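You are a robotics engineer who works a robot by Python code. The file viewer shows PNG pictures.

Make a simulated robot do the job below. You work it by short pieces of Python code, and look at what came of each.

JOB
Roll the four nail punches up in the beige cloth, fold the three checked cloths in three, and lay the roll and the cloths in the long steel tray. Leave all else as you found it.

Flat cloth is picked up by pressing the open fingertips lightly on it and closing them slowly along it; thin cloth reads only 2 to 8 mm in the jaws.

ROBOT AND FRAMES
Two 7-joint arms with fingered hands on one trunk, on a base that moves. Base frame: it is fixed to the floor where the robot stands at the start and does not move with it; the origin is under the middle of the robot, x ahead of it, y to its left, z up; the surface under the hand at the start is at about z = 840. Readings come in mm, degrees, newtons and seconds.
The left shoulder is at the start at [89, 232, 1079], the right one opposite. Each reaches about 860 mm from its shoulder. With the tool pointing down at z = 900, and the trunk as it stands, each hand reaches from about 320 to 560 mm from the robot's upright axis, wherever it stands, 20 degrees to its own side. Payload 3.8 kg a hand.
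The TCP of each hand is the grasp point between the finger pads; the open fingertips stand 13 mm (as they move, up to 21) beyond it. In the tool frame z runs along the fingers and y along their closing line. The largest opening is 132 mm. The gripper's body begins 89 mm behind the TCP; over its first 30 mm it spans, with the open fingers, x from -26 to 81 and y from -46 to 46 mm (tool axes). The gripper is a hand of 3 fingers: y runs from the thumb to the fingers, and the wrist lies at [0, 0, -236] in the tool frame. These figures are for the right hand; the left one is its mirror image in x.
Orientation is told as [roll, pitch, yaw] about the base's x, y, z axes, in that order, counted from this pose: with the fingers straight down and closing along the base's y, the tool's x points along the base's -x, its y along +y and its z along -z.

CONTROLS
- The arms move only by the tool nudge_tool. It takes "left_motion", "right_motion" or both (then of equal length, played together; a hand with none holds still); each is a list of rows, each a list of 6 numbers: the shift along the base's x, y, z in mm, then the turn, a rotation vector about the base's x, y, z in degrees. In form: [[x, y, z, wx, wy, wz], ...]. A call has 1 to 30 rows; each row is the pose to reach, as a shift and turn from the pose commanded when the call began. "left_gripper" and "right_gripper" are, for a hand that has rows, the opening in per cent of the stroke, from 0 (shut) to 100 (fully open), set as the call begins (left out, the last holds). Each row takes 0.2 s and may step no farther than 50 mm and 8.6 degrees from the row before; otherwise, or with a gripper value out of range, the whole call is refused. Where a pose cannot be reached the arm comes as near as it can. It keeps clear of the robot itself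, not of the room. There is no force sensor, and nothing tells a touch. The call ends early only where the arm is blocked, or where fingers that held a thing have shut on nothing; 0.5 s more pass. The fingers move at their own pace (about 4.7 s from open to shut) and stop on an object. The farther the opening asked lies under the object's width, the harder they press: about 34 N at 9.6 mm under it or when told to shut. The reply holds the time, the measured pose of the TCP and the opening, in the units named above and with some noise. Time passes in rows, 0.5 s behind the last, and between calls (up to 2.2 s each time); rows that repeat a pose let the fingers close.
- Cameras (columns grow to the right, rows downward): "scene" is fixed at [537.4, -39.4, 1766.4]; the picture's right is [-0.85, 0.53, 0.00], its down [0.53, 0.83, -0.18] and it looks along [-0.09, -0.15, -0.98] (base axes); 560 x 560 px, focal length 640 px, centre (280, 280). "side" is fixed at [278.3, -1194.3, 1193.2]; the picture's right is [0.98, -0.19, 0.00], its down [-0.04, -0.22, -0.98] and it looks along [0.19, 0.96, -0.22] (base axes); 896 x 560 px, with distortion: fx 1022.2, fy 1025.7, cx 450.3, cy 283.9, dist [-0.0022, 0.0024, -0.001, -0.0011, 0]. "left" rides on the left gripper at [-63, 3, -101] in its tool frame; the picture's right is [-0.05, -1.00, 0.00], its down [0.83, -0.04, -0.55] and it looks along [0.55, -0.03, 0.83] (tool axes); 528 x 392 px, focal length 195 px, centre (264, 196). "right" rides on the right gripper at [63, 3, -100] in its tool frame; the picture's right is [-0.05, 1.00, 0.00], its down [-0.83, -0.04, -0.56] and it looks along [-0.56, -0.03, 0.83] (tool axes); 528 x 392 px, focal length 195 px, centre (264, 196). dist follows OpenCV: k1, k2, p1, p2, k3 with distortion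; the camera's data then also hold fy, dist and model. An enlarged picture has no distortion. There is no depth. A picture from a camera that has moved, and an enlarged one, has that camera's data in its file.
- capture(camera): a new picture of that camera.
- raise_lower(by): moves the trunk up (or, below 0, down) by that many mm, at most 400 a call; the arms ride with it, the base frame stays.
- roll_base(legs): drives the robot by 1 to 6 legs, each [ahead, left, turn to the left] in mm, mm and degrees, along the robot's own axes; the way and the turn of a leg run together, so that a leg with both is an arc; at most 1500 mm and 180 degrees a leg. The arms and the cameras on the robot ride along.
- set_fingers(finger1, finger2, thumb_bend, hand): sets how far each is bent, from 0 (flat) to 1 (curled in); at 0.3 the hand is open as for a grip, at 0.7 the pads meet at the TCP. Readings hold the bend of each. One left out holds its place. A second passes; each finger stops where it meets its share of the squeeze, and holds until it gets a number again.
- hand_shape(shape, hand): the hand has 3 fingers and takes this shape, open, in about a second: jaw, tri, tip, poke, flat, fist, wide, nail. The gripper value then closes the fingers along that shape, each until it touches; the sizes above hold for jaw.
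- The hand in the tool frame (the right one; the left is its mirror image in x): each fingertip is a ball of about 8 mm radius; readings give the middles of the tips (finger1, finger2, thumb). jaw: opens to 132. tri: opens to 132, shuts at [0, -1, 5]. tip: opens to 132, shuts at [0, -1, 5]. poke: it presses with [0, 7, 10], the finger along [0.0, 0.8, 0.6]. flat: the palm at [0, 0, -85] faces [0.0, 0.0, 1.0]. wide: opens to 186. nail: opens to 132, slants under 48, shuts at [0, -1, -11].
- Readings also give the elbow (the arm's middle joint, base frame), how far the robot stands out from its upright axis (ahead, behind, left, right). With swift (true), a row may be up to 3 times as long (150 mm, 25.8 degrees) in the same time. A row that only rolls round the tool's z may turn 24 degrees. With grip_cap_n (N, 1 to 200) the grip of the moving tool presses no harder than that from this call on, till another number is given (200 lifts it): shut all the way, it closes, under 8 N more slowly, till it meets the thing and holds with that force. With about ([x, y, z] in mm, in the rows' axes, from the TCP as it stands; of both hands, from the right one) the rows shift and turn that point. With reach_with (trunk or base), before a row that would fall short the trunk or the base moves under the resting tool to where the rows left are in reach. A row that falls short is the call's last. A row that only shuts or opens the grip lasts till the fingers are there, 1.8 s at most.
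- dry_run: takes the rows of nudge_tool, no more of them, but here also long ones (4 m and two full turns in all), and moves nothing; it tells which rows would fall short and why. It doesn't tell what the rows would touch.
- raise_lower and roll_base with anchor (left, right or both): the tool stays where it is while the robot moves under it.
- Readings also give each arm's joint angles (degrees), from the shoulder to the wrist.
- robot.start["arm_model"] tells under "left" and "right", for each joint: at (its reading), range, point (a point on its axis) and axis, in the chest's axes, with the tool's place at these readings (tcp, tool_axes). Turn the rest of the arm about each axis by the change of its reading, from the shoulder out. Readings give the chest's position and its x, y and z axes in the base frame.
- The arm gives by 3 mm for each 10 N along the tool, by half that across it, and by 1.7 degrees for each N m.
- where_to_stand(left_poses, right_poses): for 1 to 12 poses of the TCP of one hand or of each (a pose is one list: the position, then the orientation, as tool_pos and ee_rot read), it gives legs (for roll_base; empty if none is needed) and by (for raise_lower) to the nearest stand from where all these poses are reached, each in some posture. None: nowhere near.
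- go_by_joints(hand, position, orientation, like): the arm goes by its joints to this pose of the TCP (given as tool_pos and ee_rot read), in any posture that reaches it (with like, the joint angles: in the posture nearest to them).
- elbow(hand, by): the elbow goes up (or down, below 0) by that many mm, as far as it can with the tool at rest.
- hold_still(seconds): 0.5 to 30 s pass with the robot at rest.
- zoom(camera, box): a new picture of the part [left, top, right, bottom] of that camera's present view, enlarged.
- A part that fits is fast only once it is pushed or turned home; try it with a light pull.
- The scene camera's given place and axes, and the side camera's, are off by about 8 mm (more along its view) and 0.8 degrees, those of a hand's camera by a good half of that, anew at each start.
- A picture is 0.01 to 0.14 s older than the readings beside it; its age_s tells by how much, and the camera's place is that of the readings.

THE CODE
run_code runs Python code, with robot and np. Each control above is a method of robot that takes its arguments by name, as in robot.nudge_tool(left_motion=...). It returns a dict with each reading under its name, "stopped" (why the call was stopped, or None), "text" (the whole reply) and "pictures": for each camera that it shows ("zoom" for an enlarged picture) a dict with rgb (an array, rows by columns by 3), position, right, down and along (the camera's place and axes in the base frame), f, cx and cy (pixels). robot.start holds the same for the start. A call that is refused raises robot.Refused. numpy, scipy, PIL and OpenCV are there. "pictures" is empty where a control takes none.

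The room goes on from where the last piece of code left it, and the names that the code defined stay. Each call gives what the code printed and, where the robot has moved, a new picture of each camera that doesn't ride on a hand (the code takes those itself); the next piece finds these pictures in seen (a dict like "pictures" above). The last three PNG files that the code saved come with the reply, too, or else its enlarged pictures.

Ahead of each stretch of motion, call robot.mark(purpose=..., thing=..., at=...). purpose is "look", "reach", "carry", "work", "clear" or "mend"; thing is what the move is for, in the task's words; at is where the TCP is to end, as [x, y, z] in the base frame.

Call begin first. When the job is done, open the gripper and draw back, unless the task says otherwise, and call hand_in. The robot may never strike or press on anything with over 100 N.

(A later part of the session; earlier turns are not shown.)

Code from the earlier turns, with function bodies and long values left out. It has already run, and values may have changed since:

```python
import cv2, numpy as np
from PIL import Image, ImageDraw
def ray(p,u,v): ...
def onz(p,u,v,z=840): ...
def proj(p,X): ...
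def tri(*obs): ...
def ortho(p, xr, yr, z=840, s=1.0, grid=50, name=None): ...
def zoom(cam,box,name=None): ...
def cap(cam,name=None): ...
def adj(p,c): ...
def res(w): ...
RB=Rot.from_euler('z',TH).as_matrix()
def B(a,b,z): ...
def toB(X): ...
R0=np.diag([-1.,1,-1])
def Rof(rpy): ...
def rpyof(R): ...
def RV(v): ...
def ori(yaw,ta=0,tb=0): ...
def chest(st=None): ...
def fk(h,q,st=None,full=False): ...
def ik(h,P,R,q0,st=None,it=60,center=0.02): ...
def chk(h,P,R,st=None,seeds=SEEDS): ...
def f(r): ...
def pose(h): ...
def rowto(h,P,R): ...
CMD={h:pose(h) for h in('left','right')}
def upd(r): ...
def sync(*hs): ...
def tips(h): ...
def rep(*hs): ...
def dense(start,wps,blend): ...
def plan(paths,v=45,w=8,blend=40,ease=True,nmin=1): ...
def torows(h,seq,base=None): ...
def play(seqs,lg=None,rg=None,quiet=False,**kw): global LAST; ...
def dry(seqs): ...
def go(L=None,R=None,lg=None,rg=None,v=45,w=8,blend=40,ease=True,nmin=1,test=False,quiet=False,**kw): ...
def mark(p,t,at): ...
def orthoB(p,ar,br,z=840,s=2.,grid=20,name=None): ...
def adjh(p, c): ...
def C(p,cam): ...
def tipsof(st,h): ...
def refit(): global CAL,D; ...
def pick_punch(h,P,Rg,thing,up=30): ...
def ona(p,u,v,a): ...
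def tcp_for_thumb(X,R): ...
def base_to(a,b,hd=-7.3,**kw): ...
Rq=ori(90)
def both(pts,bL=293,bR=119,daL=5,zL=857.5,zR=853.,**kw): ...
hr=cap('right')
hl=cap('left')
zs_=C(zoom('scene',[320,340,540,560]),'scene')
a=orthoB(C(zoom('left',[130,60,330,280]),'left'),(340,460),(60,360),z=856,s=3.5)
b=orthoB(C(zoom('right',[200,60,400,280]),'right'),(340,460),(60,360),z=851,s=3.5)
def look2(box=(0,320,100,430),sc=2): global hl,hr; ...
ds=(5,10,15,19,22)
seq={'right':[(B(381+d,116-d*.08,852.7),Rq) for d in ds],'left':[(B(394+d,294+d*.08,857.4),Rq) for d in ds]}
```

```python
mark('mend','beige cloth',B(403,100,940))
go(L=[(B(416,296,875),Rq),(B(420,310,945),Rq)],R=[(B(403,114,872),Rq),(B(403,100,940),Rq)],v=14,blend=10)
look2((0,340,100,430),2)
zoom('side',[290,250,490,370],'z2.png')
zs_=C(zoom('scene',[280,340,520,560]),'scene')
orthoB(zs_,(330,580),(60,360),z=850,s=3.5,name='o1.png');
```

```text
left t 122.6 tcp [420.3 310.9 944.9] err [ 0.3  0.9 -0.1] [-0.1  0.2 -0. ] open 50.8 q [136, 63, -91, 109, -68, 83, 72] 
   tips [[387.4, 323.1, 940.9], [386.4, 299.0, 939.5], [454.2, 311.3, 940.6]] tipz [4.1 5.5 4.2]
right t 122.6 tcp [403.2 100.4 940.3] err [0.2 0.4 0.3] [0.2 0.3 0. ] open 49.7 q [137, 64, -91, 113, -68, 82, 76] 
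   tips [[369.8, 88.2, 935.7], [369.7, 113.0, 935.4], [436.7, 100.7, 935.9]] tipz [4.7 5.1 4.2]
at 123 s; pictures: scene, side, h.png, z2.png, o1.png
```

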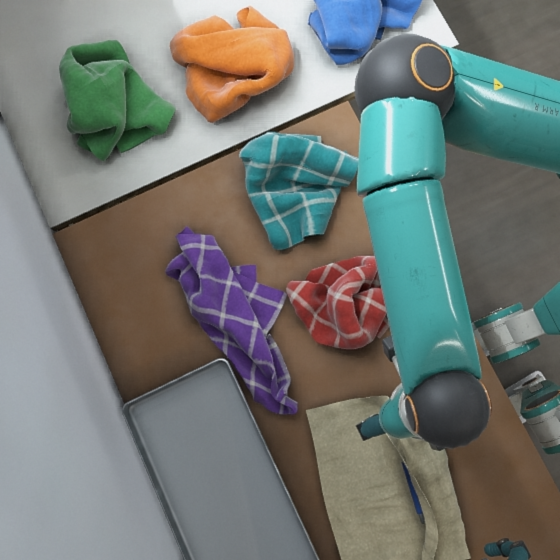

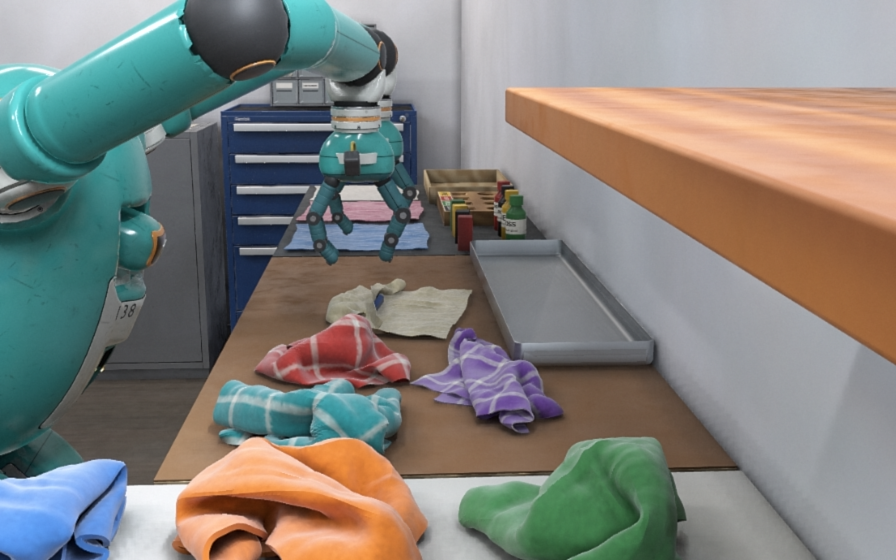

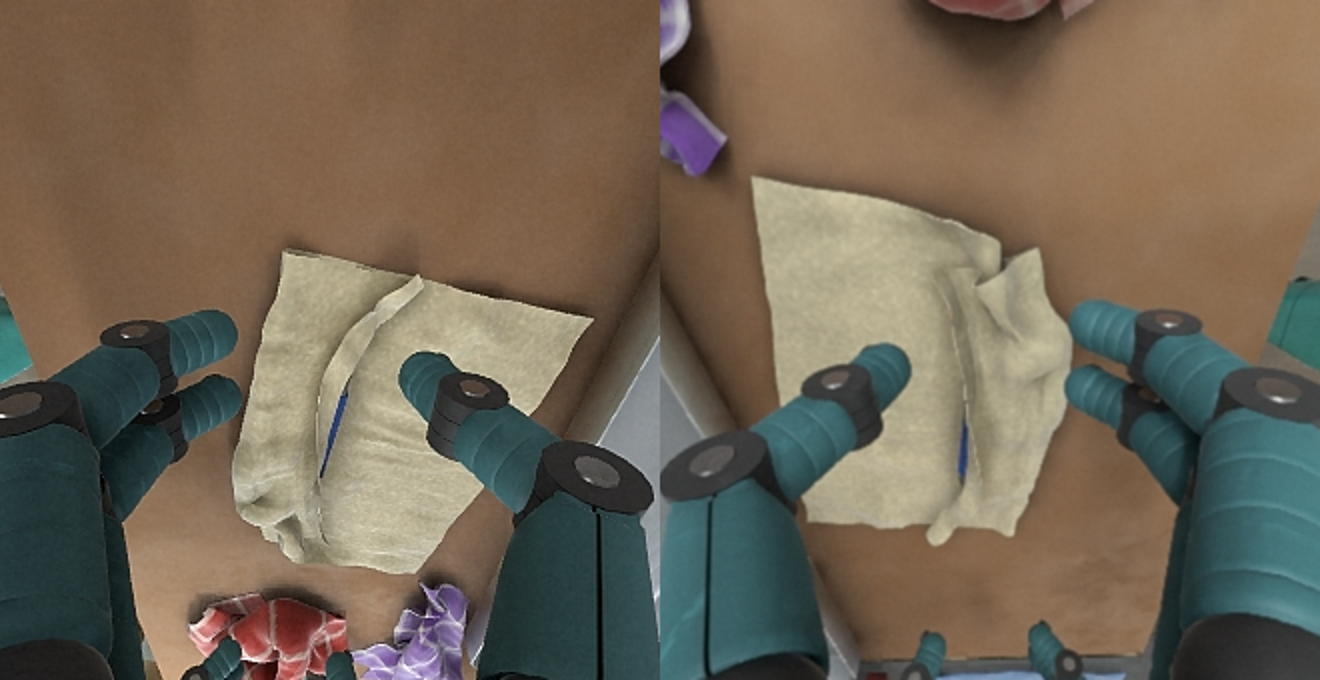

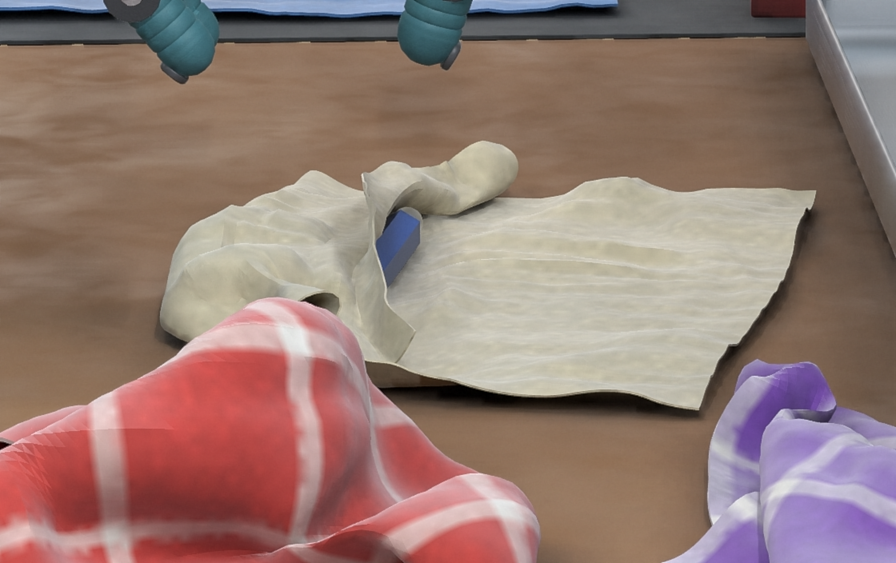

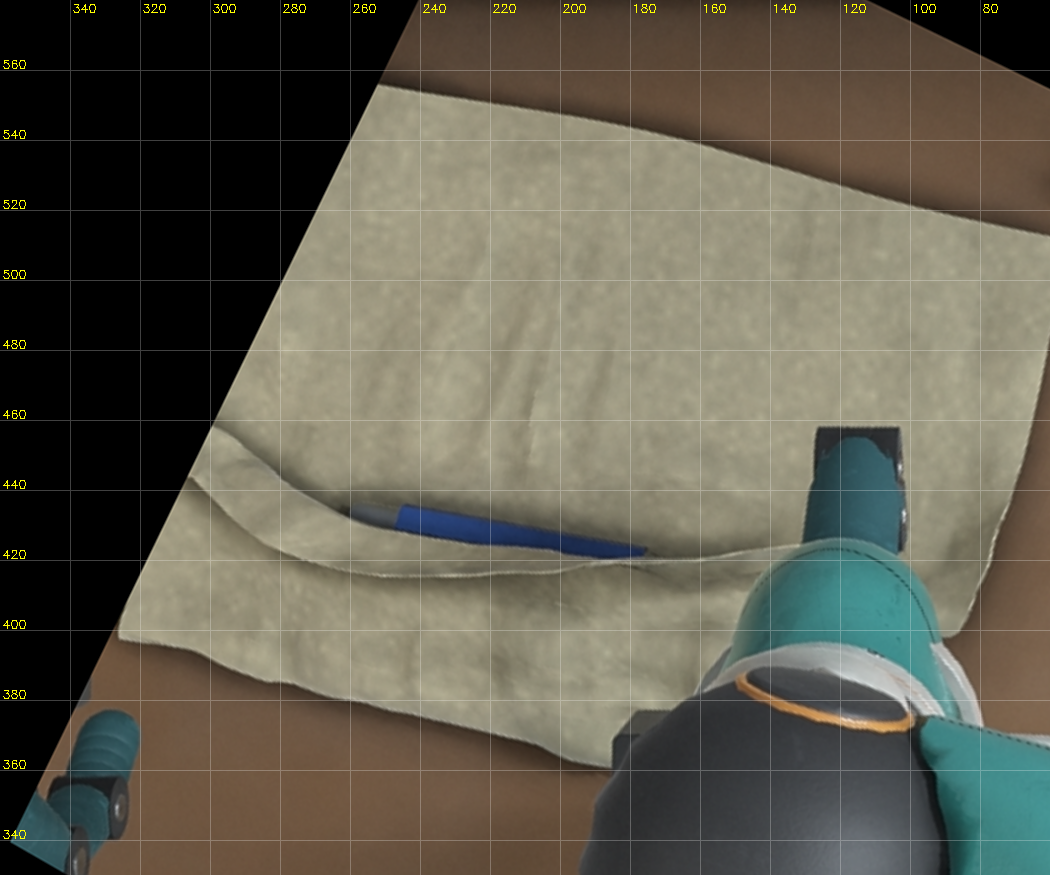

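```python
zl=zoom('left',[150,100,370,300],'z1.png');zr=zoom('right',[140,80,340,290],'z2.png')
a=orthoB(C(zl,'left'),(330,600),(30,360),z=850,s=2.2);b=orthoB(C(zr,'right'),(330,600),(30,360),z=845,s=2.2)
Image.fromarray(np.hstack([a,b])).save('o1.png')
```

```text
at 123 s; pictures: z1.png, z2.png, o1.png
```

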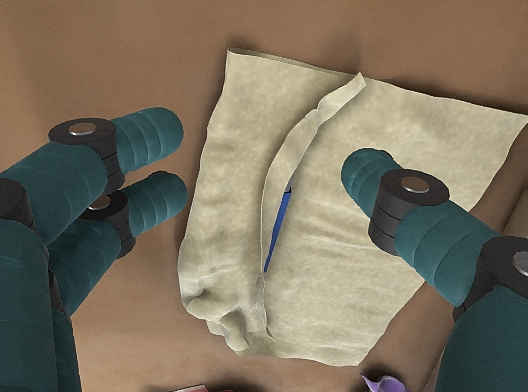

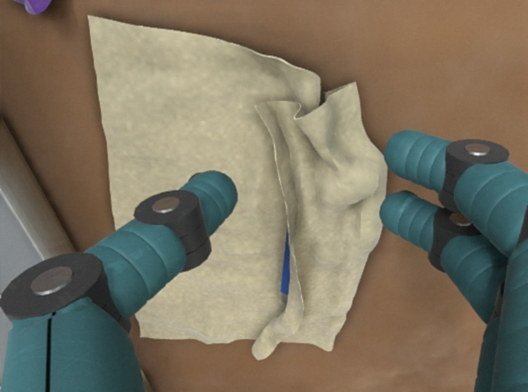

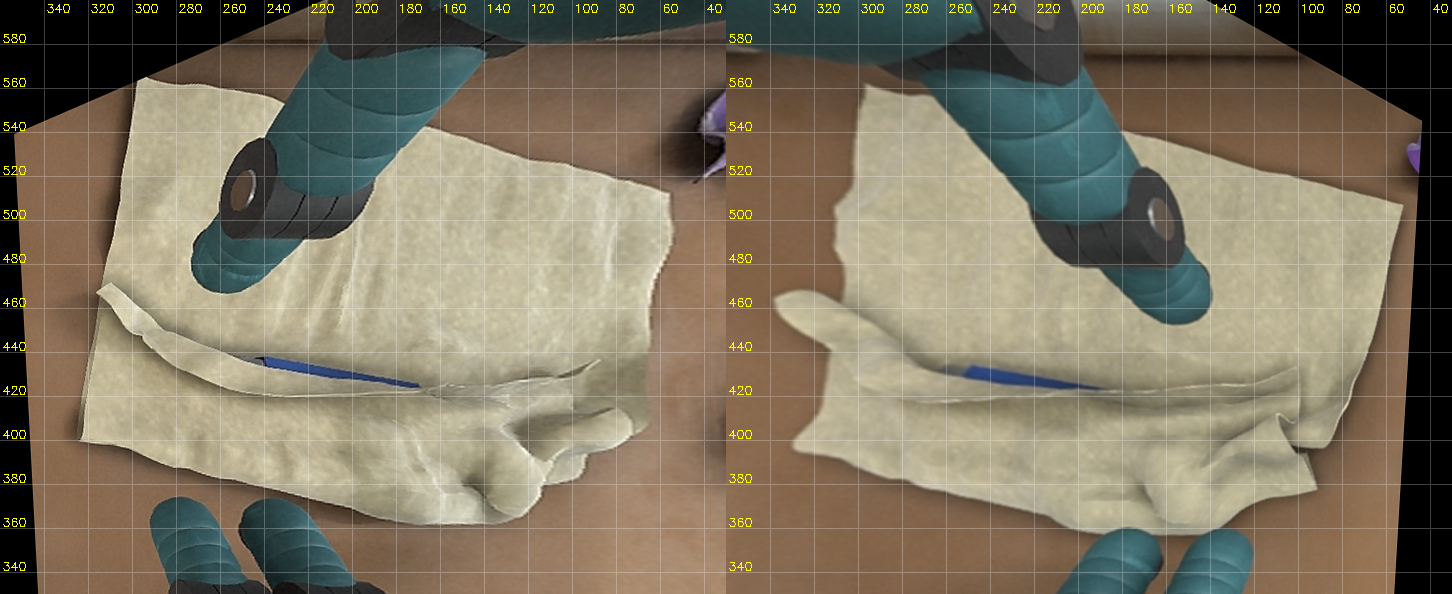

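```python
mark('mend','beige cloth, right end',B(353,96,854))
Rr=ori(80)
go(R=[(B(386,103,900),Rr),(B(386,103,872),Rr)],rg=0,v=9,blend=15,quiet=True,grip_cap_n=10)
go(R=[(B(386,103,853.6),Rr)],v=8)
go(R=[(B(353,97,853.6),Rr)],v=8)
go(R=[(B(352,96,875),Rr),(B(350,50,950),Rr)],v=25,blend=15,quiet=True)
zl=zoom('left',[150,100,370,300],'z1.png');zr=zoom('right',[110,100,340,340],'z2.png')
a=orthoB(C(zl,'left'),(330,600),(30,360),z=850,s=2.2);b=orthoB(C(zr,'right'),(330,600),(30,360),z=845,s=2.2)
Image.fromarray(np.hstack([a,b])).save('o1.png')
```

```text
right t 126.1 tcp [385.8 103.8 853.6] err [-0.2  0.8  0. ] [0.1 0.1 0.2] open 0.0 q [130, 61, -97, 120, -78, 72, 92] 
   tips [[380.2, 93.0, 849.0], [383.8, 116.7, 850.5], [388.0, 103.8, 851.0]] tipz [4.6 3.1 2.6]
right t 127.7 tcp [353.3  97.5 853.5] err [ 0.3  0.5 -0.1] [ 0.2 -0.   0.2] open 0.0 q [130, 64, -96, 127, -80, 72, 98] 
   tips [[347.7, 86.7, 848.9], [351.3, 110.4, 850.4], [355.4, 97.5, 850.9]] tipz [4.6 3.1 2.6]
at 130 s; pictures: scene, side, z1.png, z2.png, o1.png
```

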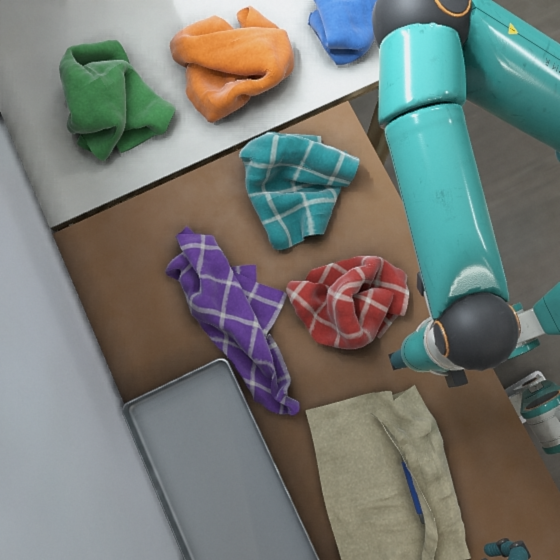

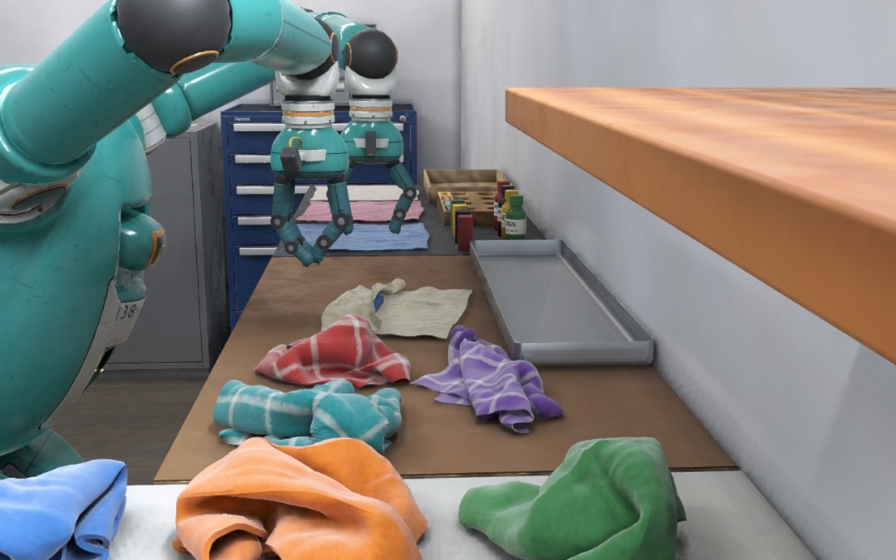

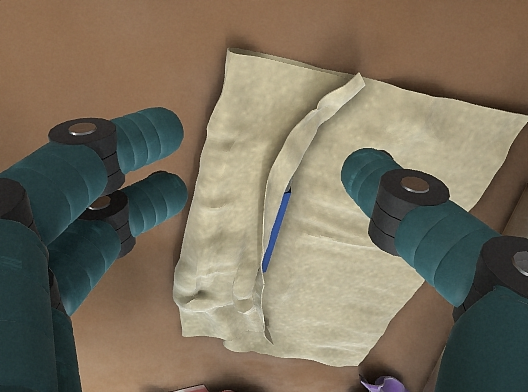

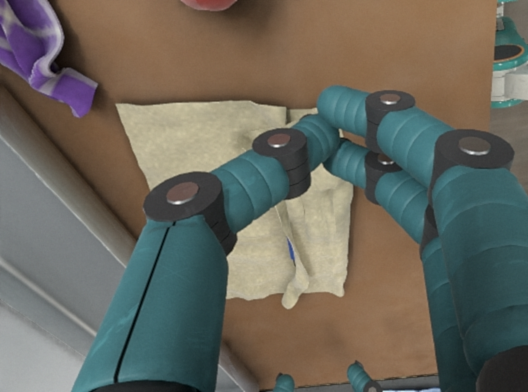

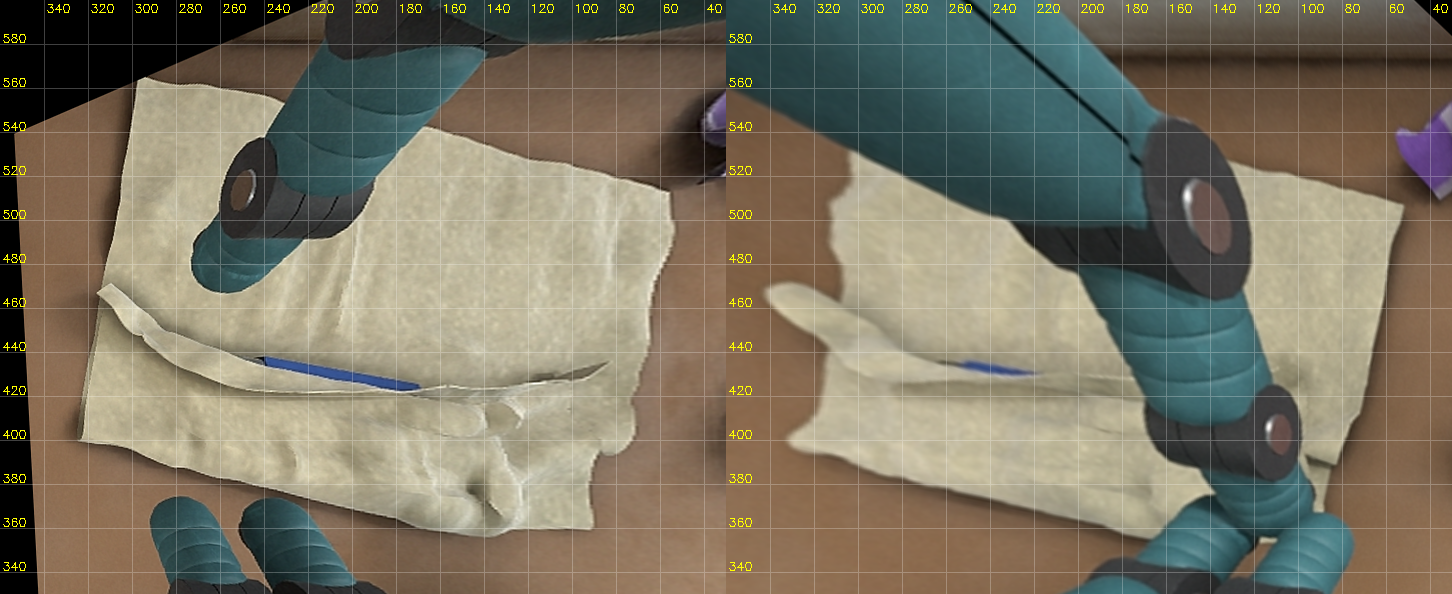

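```python
YR=-11.5;e_=np.array([np.cos(np.radians(YR)),np.sin(np.radians(YR))])
def Rp_(c,s,z): return B(c[0]+e_[0]*s,c[1]+e_[1]*s,z)
Rr=ori(90+YR);c0=np.array([396.,216])
mark('work','roll of punches',Rp_(c0,34,871))
go(L=[(Rp_(c0,-3,905),Rr),(Rp_(c0,0,885),Rr)],lg=3,v=14,blend=20,quiet=True,grip_cap_n=10)
go(L=[(Rp_(c0,0,871),Rr)],v=7)
hl=cap('left');Image.fromarray(hl['rgb'][0:320,100:430]).resize((990,960),Image.BICUBIC).save('h.png')
zoom('side',[290,250,490,370],'z2.png');
```

```text
left t 133.7 tcp [396.3 216.2 871.9] err [0.3 0.2 0.9] [0.  0.  0.1] open 3.1 q [132, 46, -92, 108, -75, 75, 75] 
   tips [[389.5, 229.7, 867.0], [385.2, 206.4, 867.1], [405.7, 214.4, 867.8]] tipz [4.9 4.8 4.1]
at 134 s; pictures: scene, side, h.png, z2.png
```

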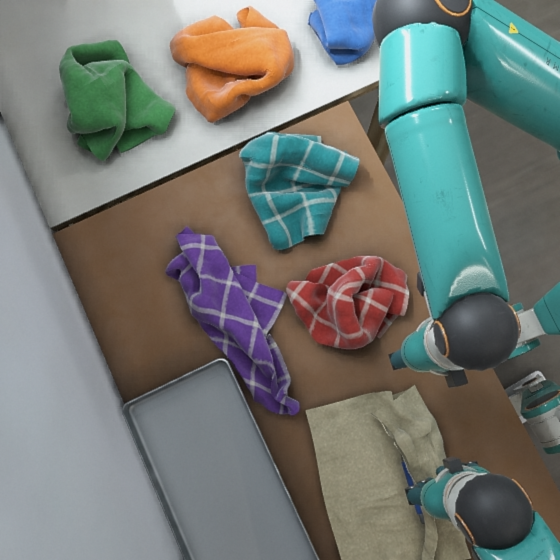

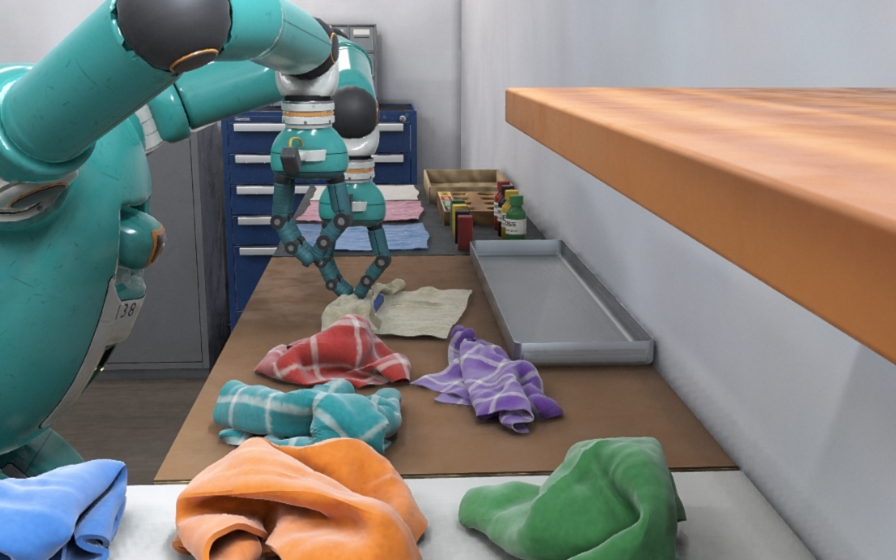

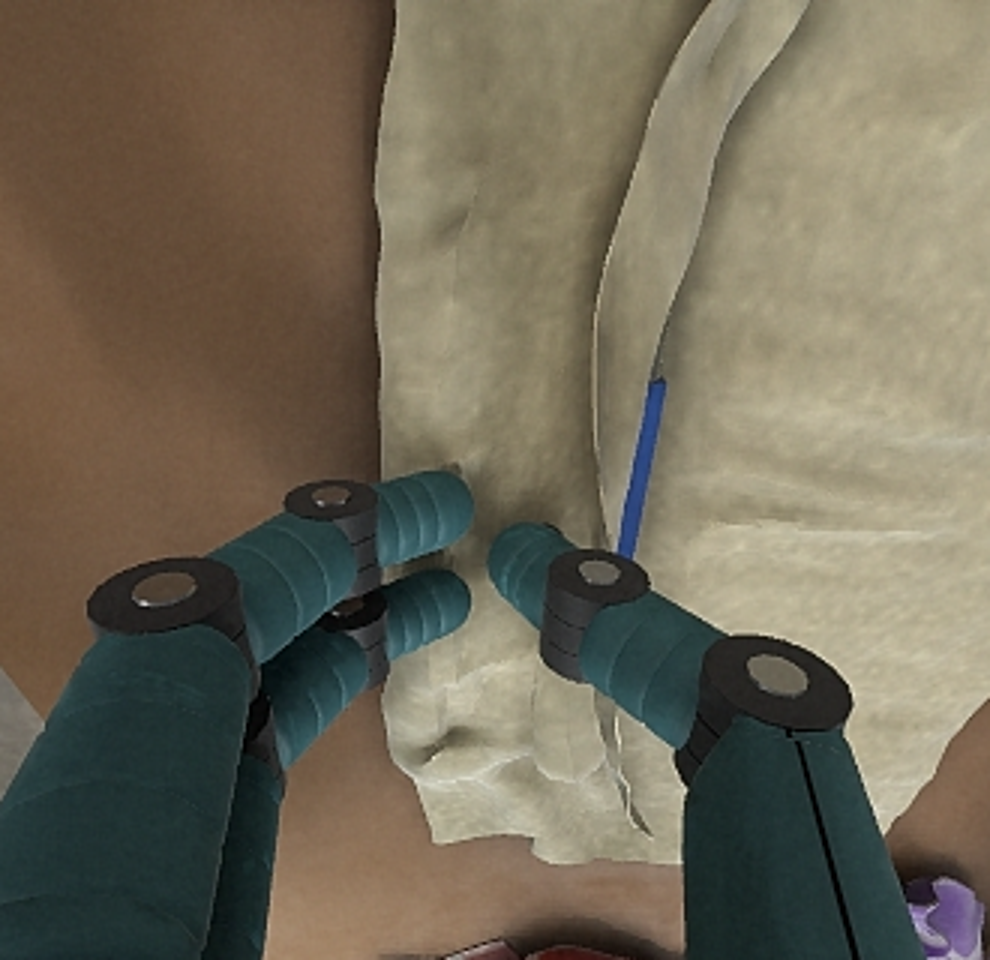

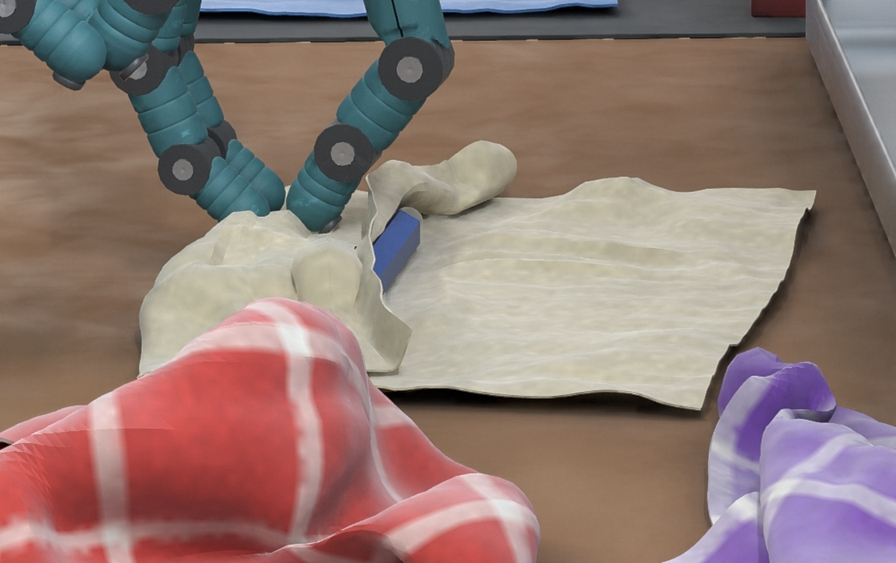

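```python
go(L=[(Rp_(c0,38,871),Rr)],v=6)
def lookroll():
    global hl,zs_
    hl=cap('left');Image.fromarray(hl['rgb'][0:320,100:430]).resize((825,800),Image.BICUBIC).save('h.png')
    zoom('side',[290,250,490,370],'z2.png')
    zs_=C(zoom('scene',[280,340,520,560]),'scene')
    orthoB(zs_,(300,580),(30,360),z=852,s=3,name='o1.png')
lookroll()
```

```text
left t 138.8 tcp [433.8 208.6 871.5] err [0.6 0.2 0.5] [0.  0.1 0.1] open 3.9 q [132, 43, -93, 98, -74, 76, 68] 
   tips [[426.9, 222.1, 866.6], [421.1, 199.0, 866.3], [443.1, 206.8, 867.4]] tipz [4.9 5.2 4.1]
at 140 s; pictures: scene, side, h.png, z2.png, o1.png
```

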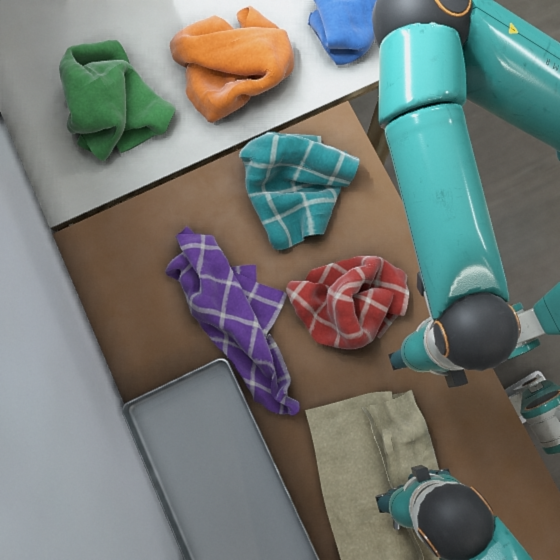

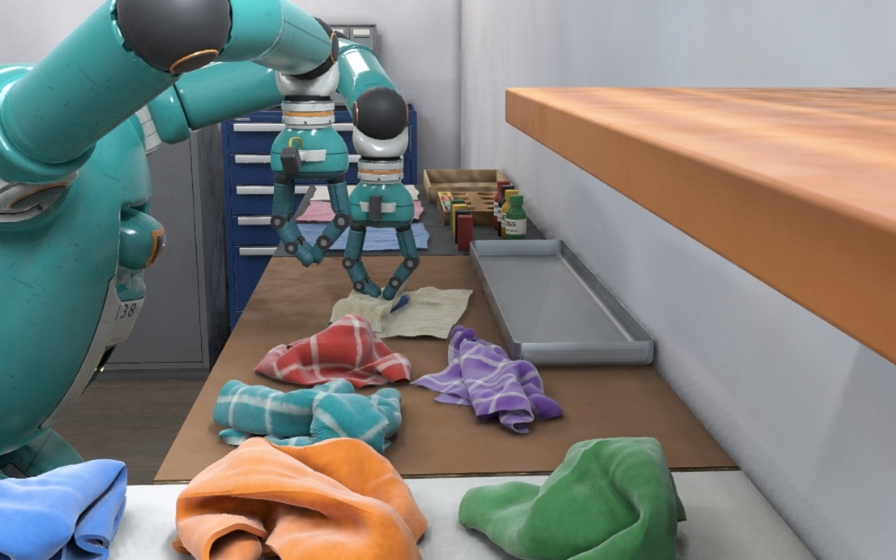

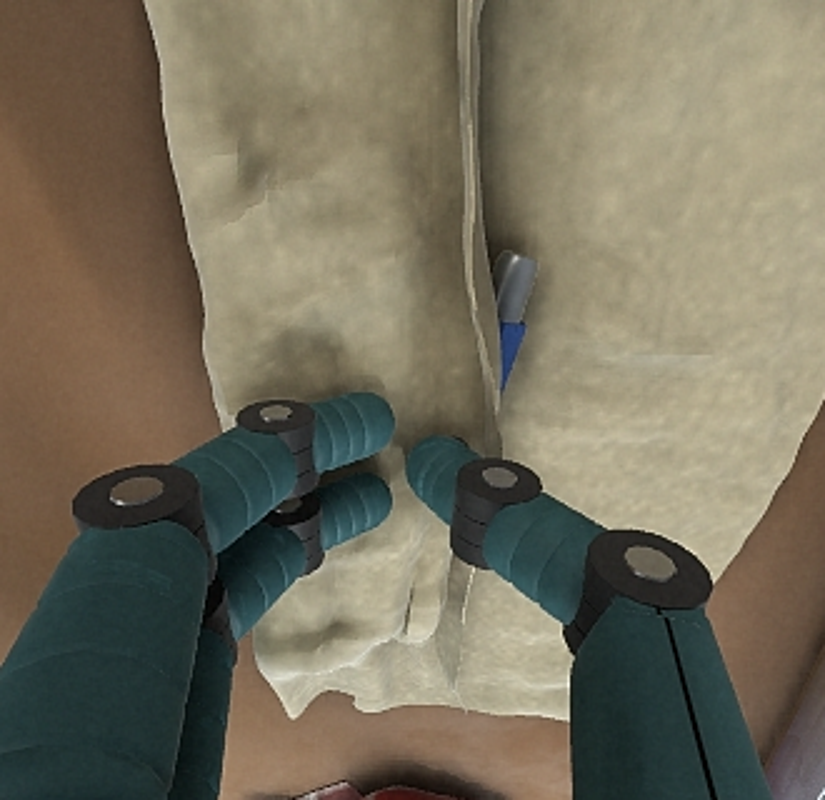

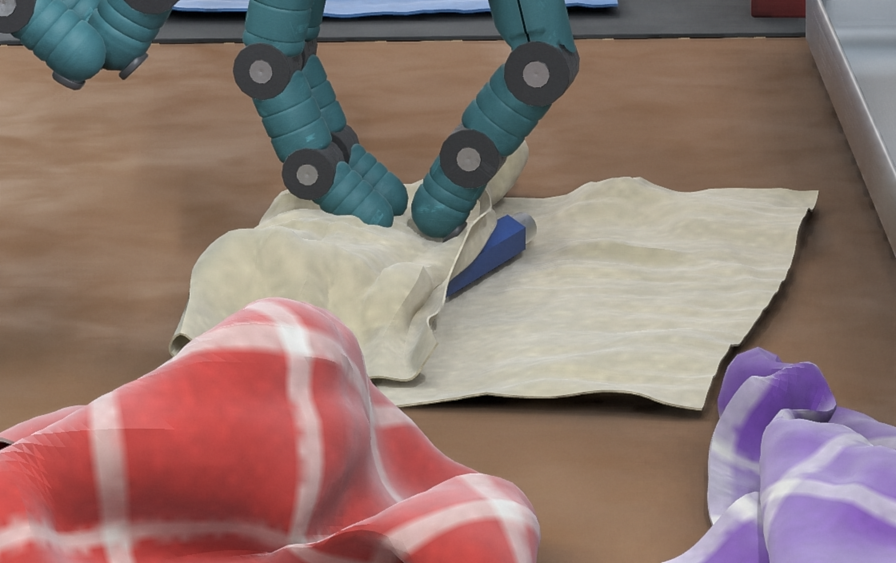

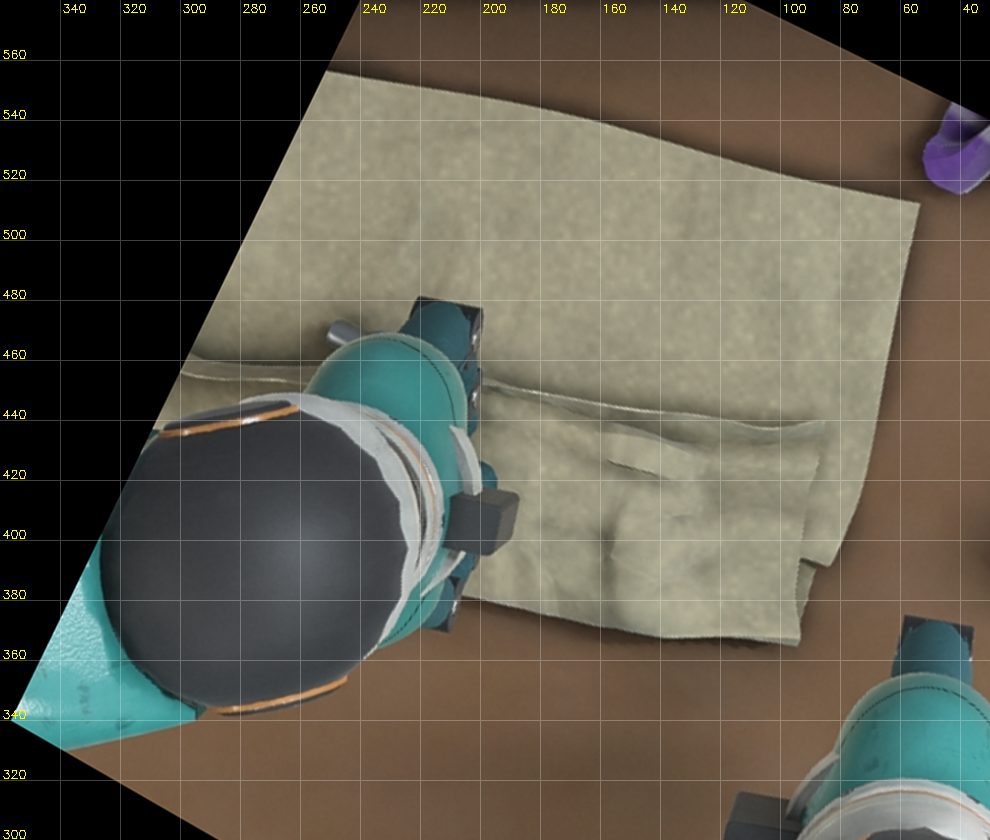

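```python
zd=zoom('side',[350,270,450,340],'z1.png')
zl=zoom('left',[240,40,380,300],'z2.png')
zr=zoom('right',[170,150,300,300],'z3.png')
rep()
```

```text
left t 138.8 tcp [433.8 208.6 871.5] err [0.6 0.2 0.5] [0.  0.1 0.1] open 3.9 q [132, 43, -93, 98, -74, 76, 68] 
   tips [[426.9, 222.1, 866.6], [421.1, 199.0, 866.3], [443.1, 206.8, 867.4]] tipz [4.9 5.2 4.1]
right t 138.8 tcp [350.3  51.  949.9] err [ 0.3  1.  -0.1] [0.1 0.1 0.2] open 0.0 q [140, 76, -92, 127, -66, 82, 87] 
   tips [[344.6, 40.2, 945.3], [348.6, 62.5, 944.5], [354.8, 50.1, 946.9]] tipz [4.6 5.4 3. ]
at 142 s; pictures: z1.png, z2.png, z3.png
```

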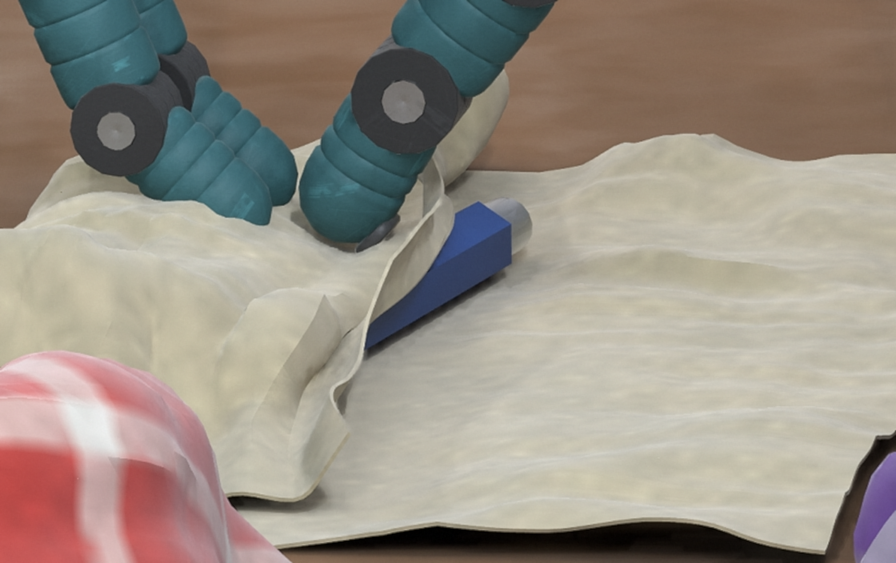

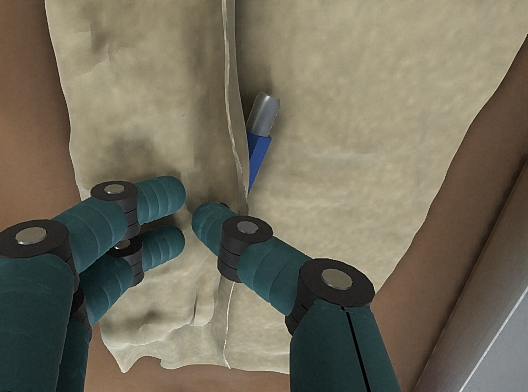

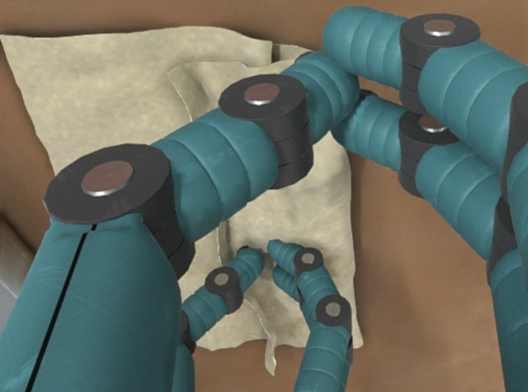

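```python
def orl(t,yr=None):
    yr=YR if yr is None else yr
    return RB@RV([0,0,yr])@RV([0,t,0])@RV([0,0,90])@R0
def tcpF(F,R,w): return F-R@np.array([0,max(w/2+8,5),4.8])      # TCP that puts the middle of the two fingers at F
def tcpT(T,R,w): return T-R@np.array([0,-max(w/2+8,5),4.2])     # TCP that puts the thumb at T
cF=np.array([433.,211.]);R16=orl(15)
mark('mend','beige cloth, hem',tcpF(Rp_(cF,0,867),R16,0))
go(L=[(CMD['left'][0]+[0,0,9],CMD['left'][1]),(tcpF(Rp_(cF,0,878),orl(6),32),orl(6)),(tcpF(Rp_(cF,0,866.8),R16,32),R16)],lg=32,v=8,blend=6)
hl=cap('left');Image.fromarray(hl['rgb'][60:300,150:380]).resize((690,720),Image.BICUBIC).save('h.png')
zd=zoom('side',[350,270,450,340],'z1.png')
```

```text
left t 144.7 tcp [457.4 206.6 865.3] err [0.4 0.5 0.1] [-0.1  0.   0.2] open 32.1 q [127, 35, -92, 75, -62, 89, 52] 
   tips [[435.5, 223.3, 867.3], [430.0, 199.4, 866.3], [480.5, 201.9, 854.9]] tipz [4.4 5.6 3.9]
at 145 s; pictures: scene, side, h.png, z1.png
```

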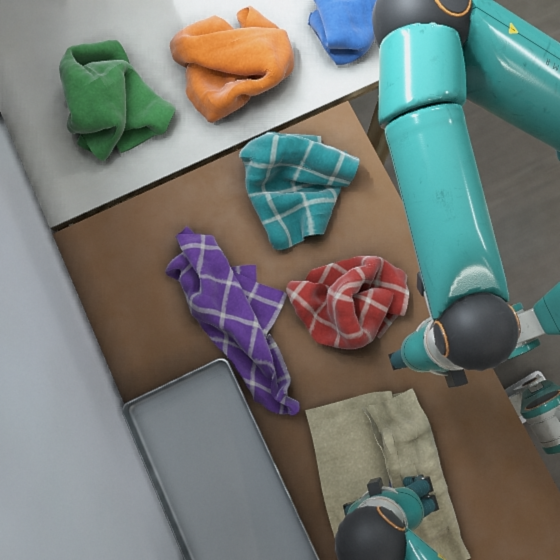

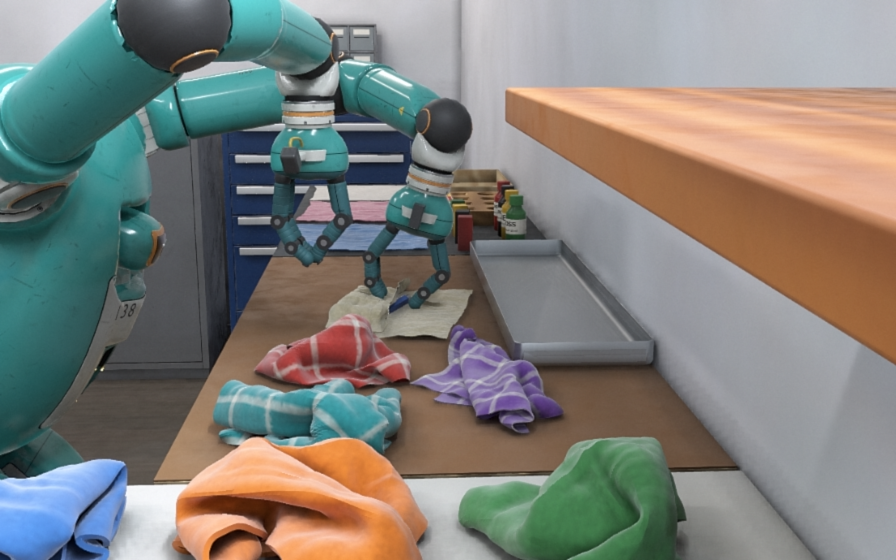

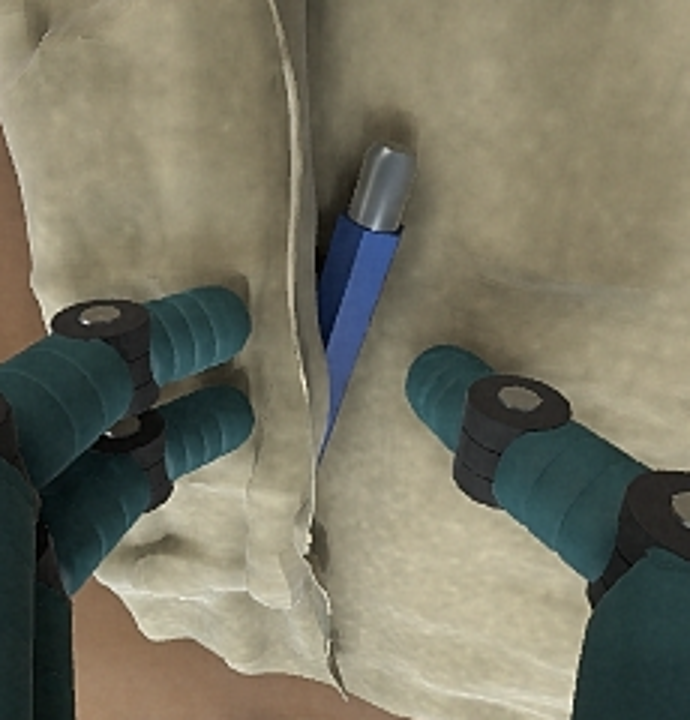

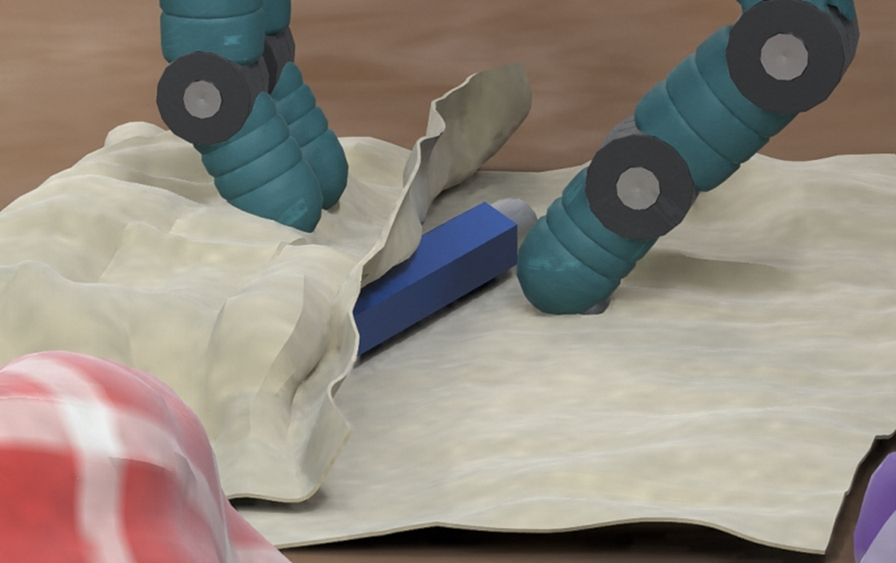

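```python
seq=[]
for w,t in[(27,13),(21,15),(15,18),(9,21),(3,24),(-4,25),(-6,25)]:
    seq.append((tcpF(Rp_(cF,0,866.3),orl(t),w),orl(t)))
play({'left':seq},lg=0,grip_cap_n=15)
hl=cap('left');Image.fromarray(hl['rgb'][60:300,150:380]).resize((690,720),Image.BICUBIC).save('h.png')
zd=zoom('side',[340,260,460,345],'z1.png')
```

```text
left t 149.1 tcp [440.2 210.  869.1] err [0.8 0.3 0.6] [-0.1 -0.1  0. ] open 0.0 q [125, 32, -91, 68, -56, 97, 49] 
   tips [[438.8, 223.0, 864.7], [432.1, 199.8, 866.8], [448.1, 208.5, 861.5]] tipz [5.6 4.6 3.5]
at 150 s; pictures: scene, side, h.png, z1.png
```

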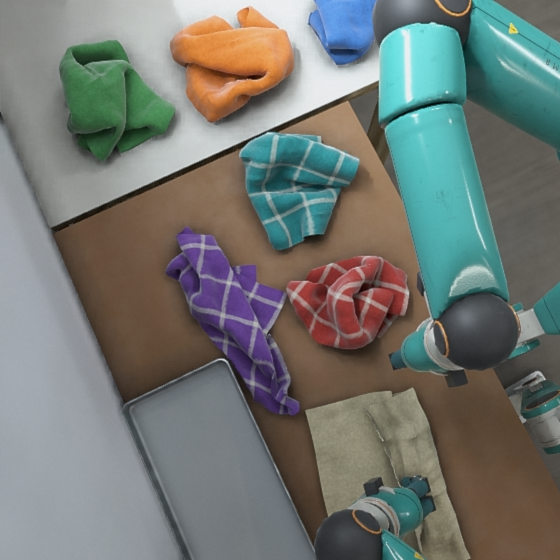

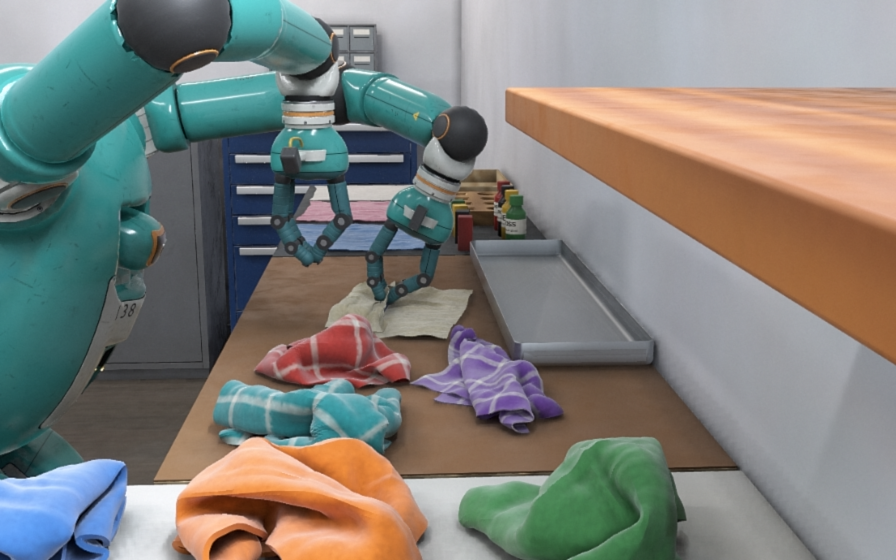

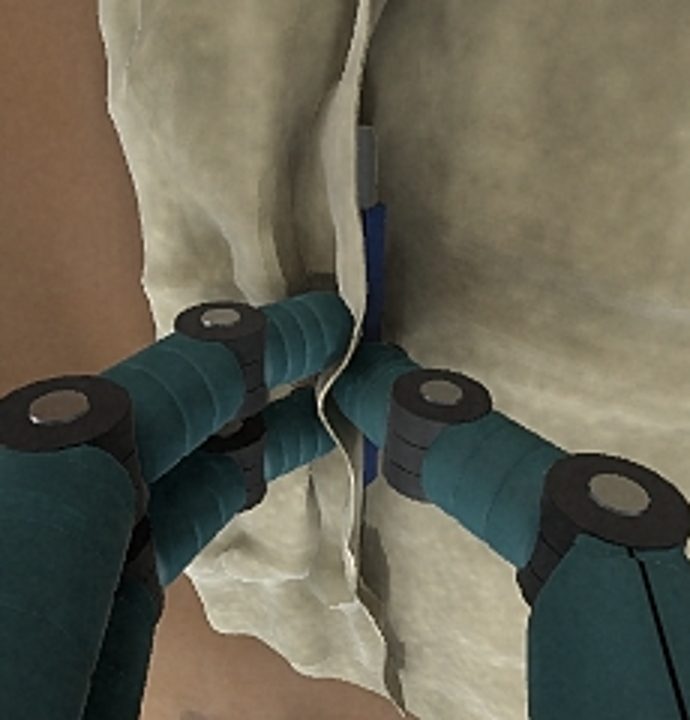

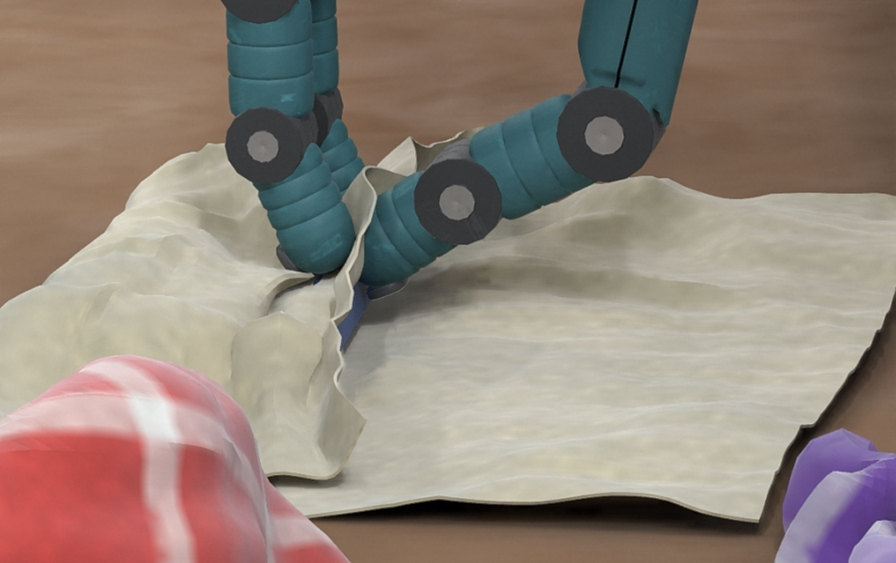

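```python
mark('work','beige cloth round the punches',tcpF(Rp_(cF,14,856),orl(14),-4))
wp=[(tcpF(Rp_(cF,s,z),orl(t),-4),orl(t)) for s,z,t in[(10,873,24),(31,870,20),(33,856.5,14)]]
go(L=wp,v=8,blend=7,grip_cap_n=22)
hl=cap('left');Image.fromarray(hl['rgb'][0:300,120:380]).resize((780,900),Image.BICUBIC).save('h.png')
zd=zoom('side',[320,260,480,360],'z1.png')
orthoB(C(zoom('scene',[280,340,520,560]),'scene'),(300,580),(30,360),z=852,s=3,name='o1.png');
```

```text
left t 151.7 tcp [472.9 203.4 860.1] err [0.7 0.4 0.4] [ 0.1  0.1 -0.1] open 0.0 q [126, 33, -92, 71, -64, 90, 50] 
   tips [[472.0, 215.9, 856.7], [468.7, 192.2, 856.9], [479.2, 201.7, 854.1]] tipz [4.1 3.5 4.2]
at 153 s; pictures: scene, side, h.png, z1.png, o1.png
```

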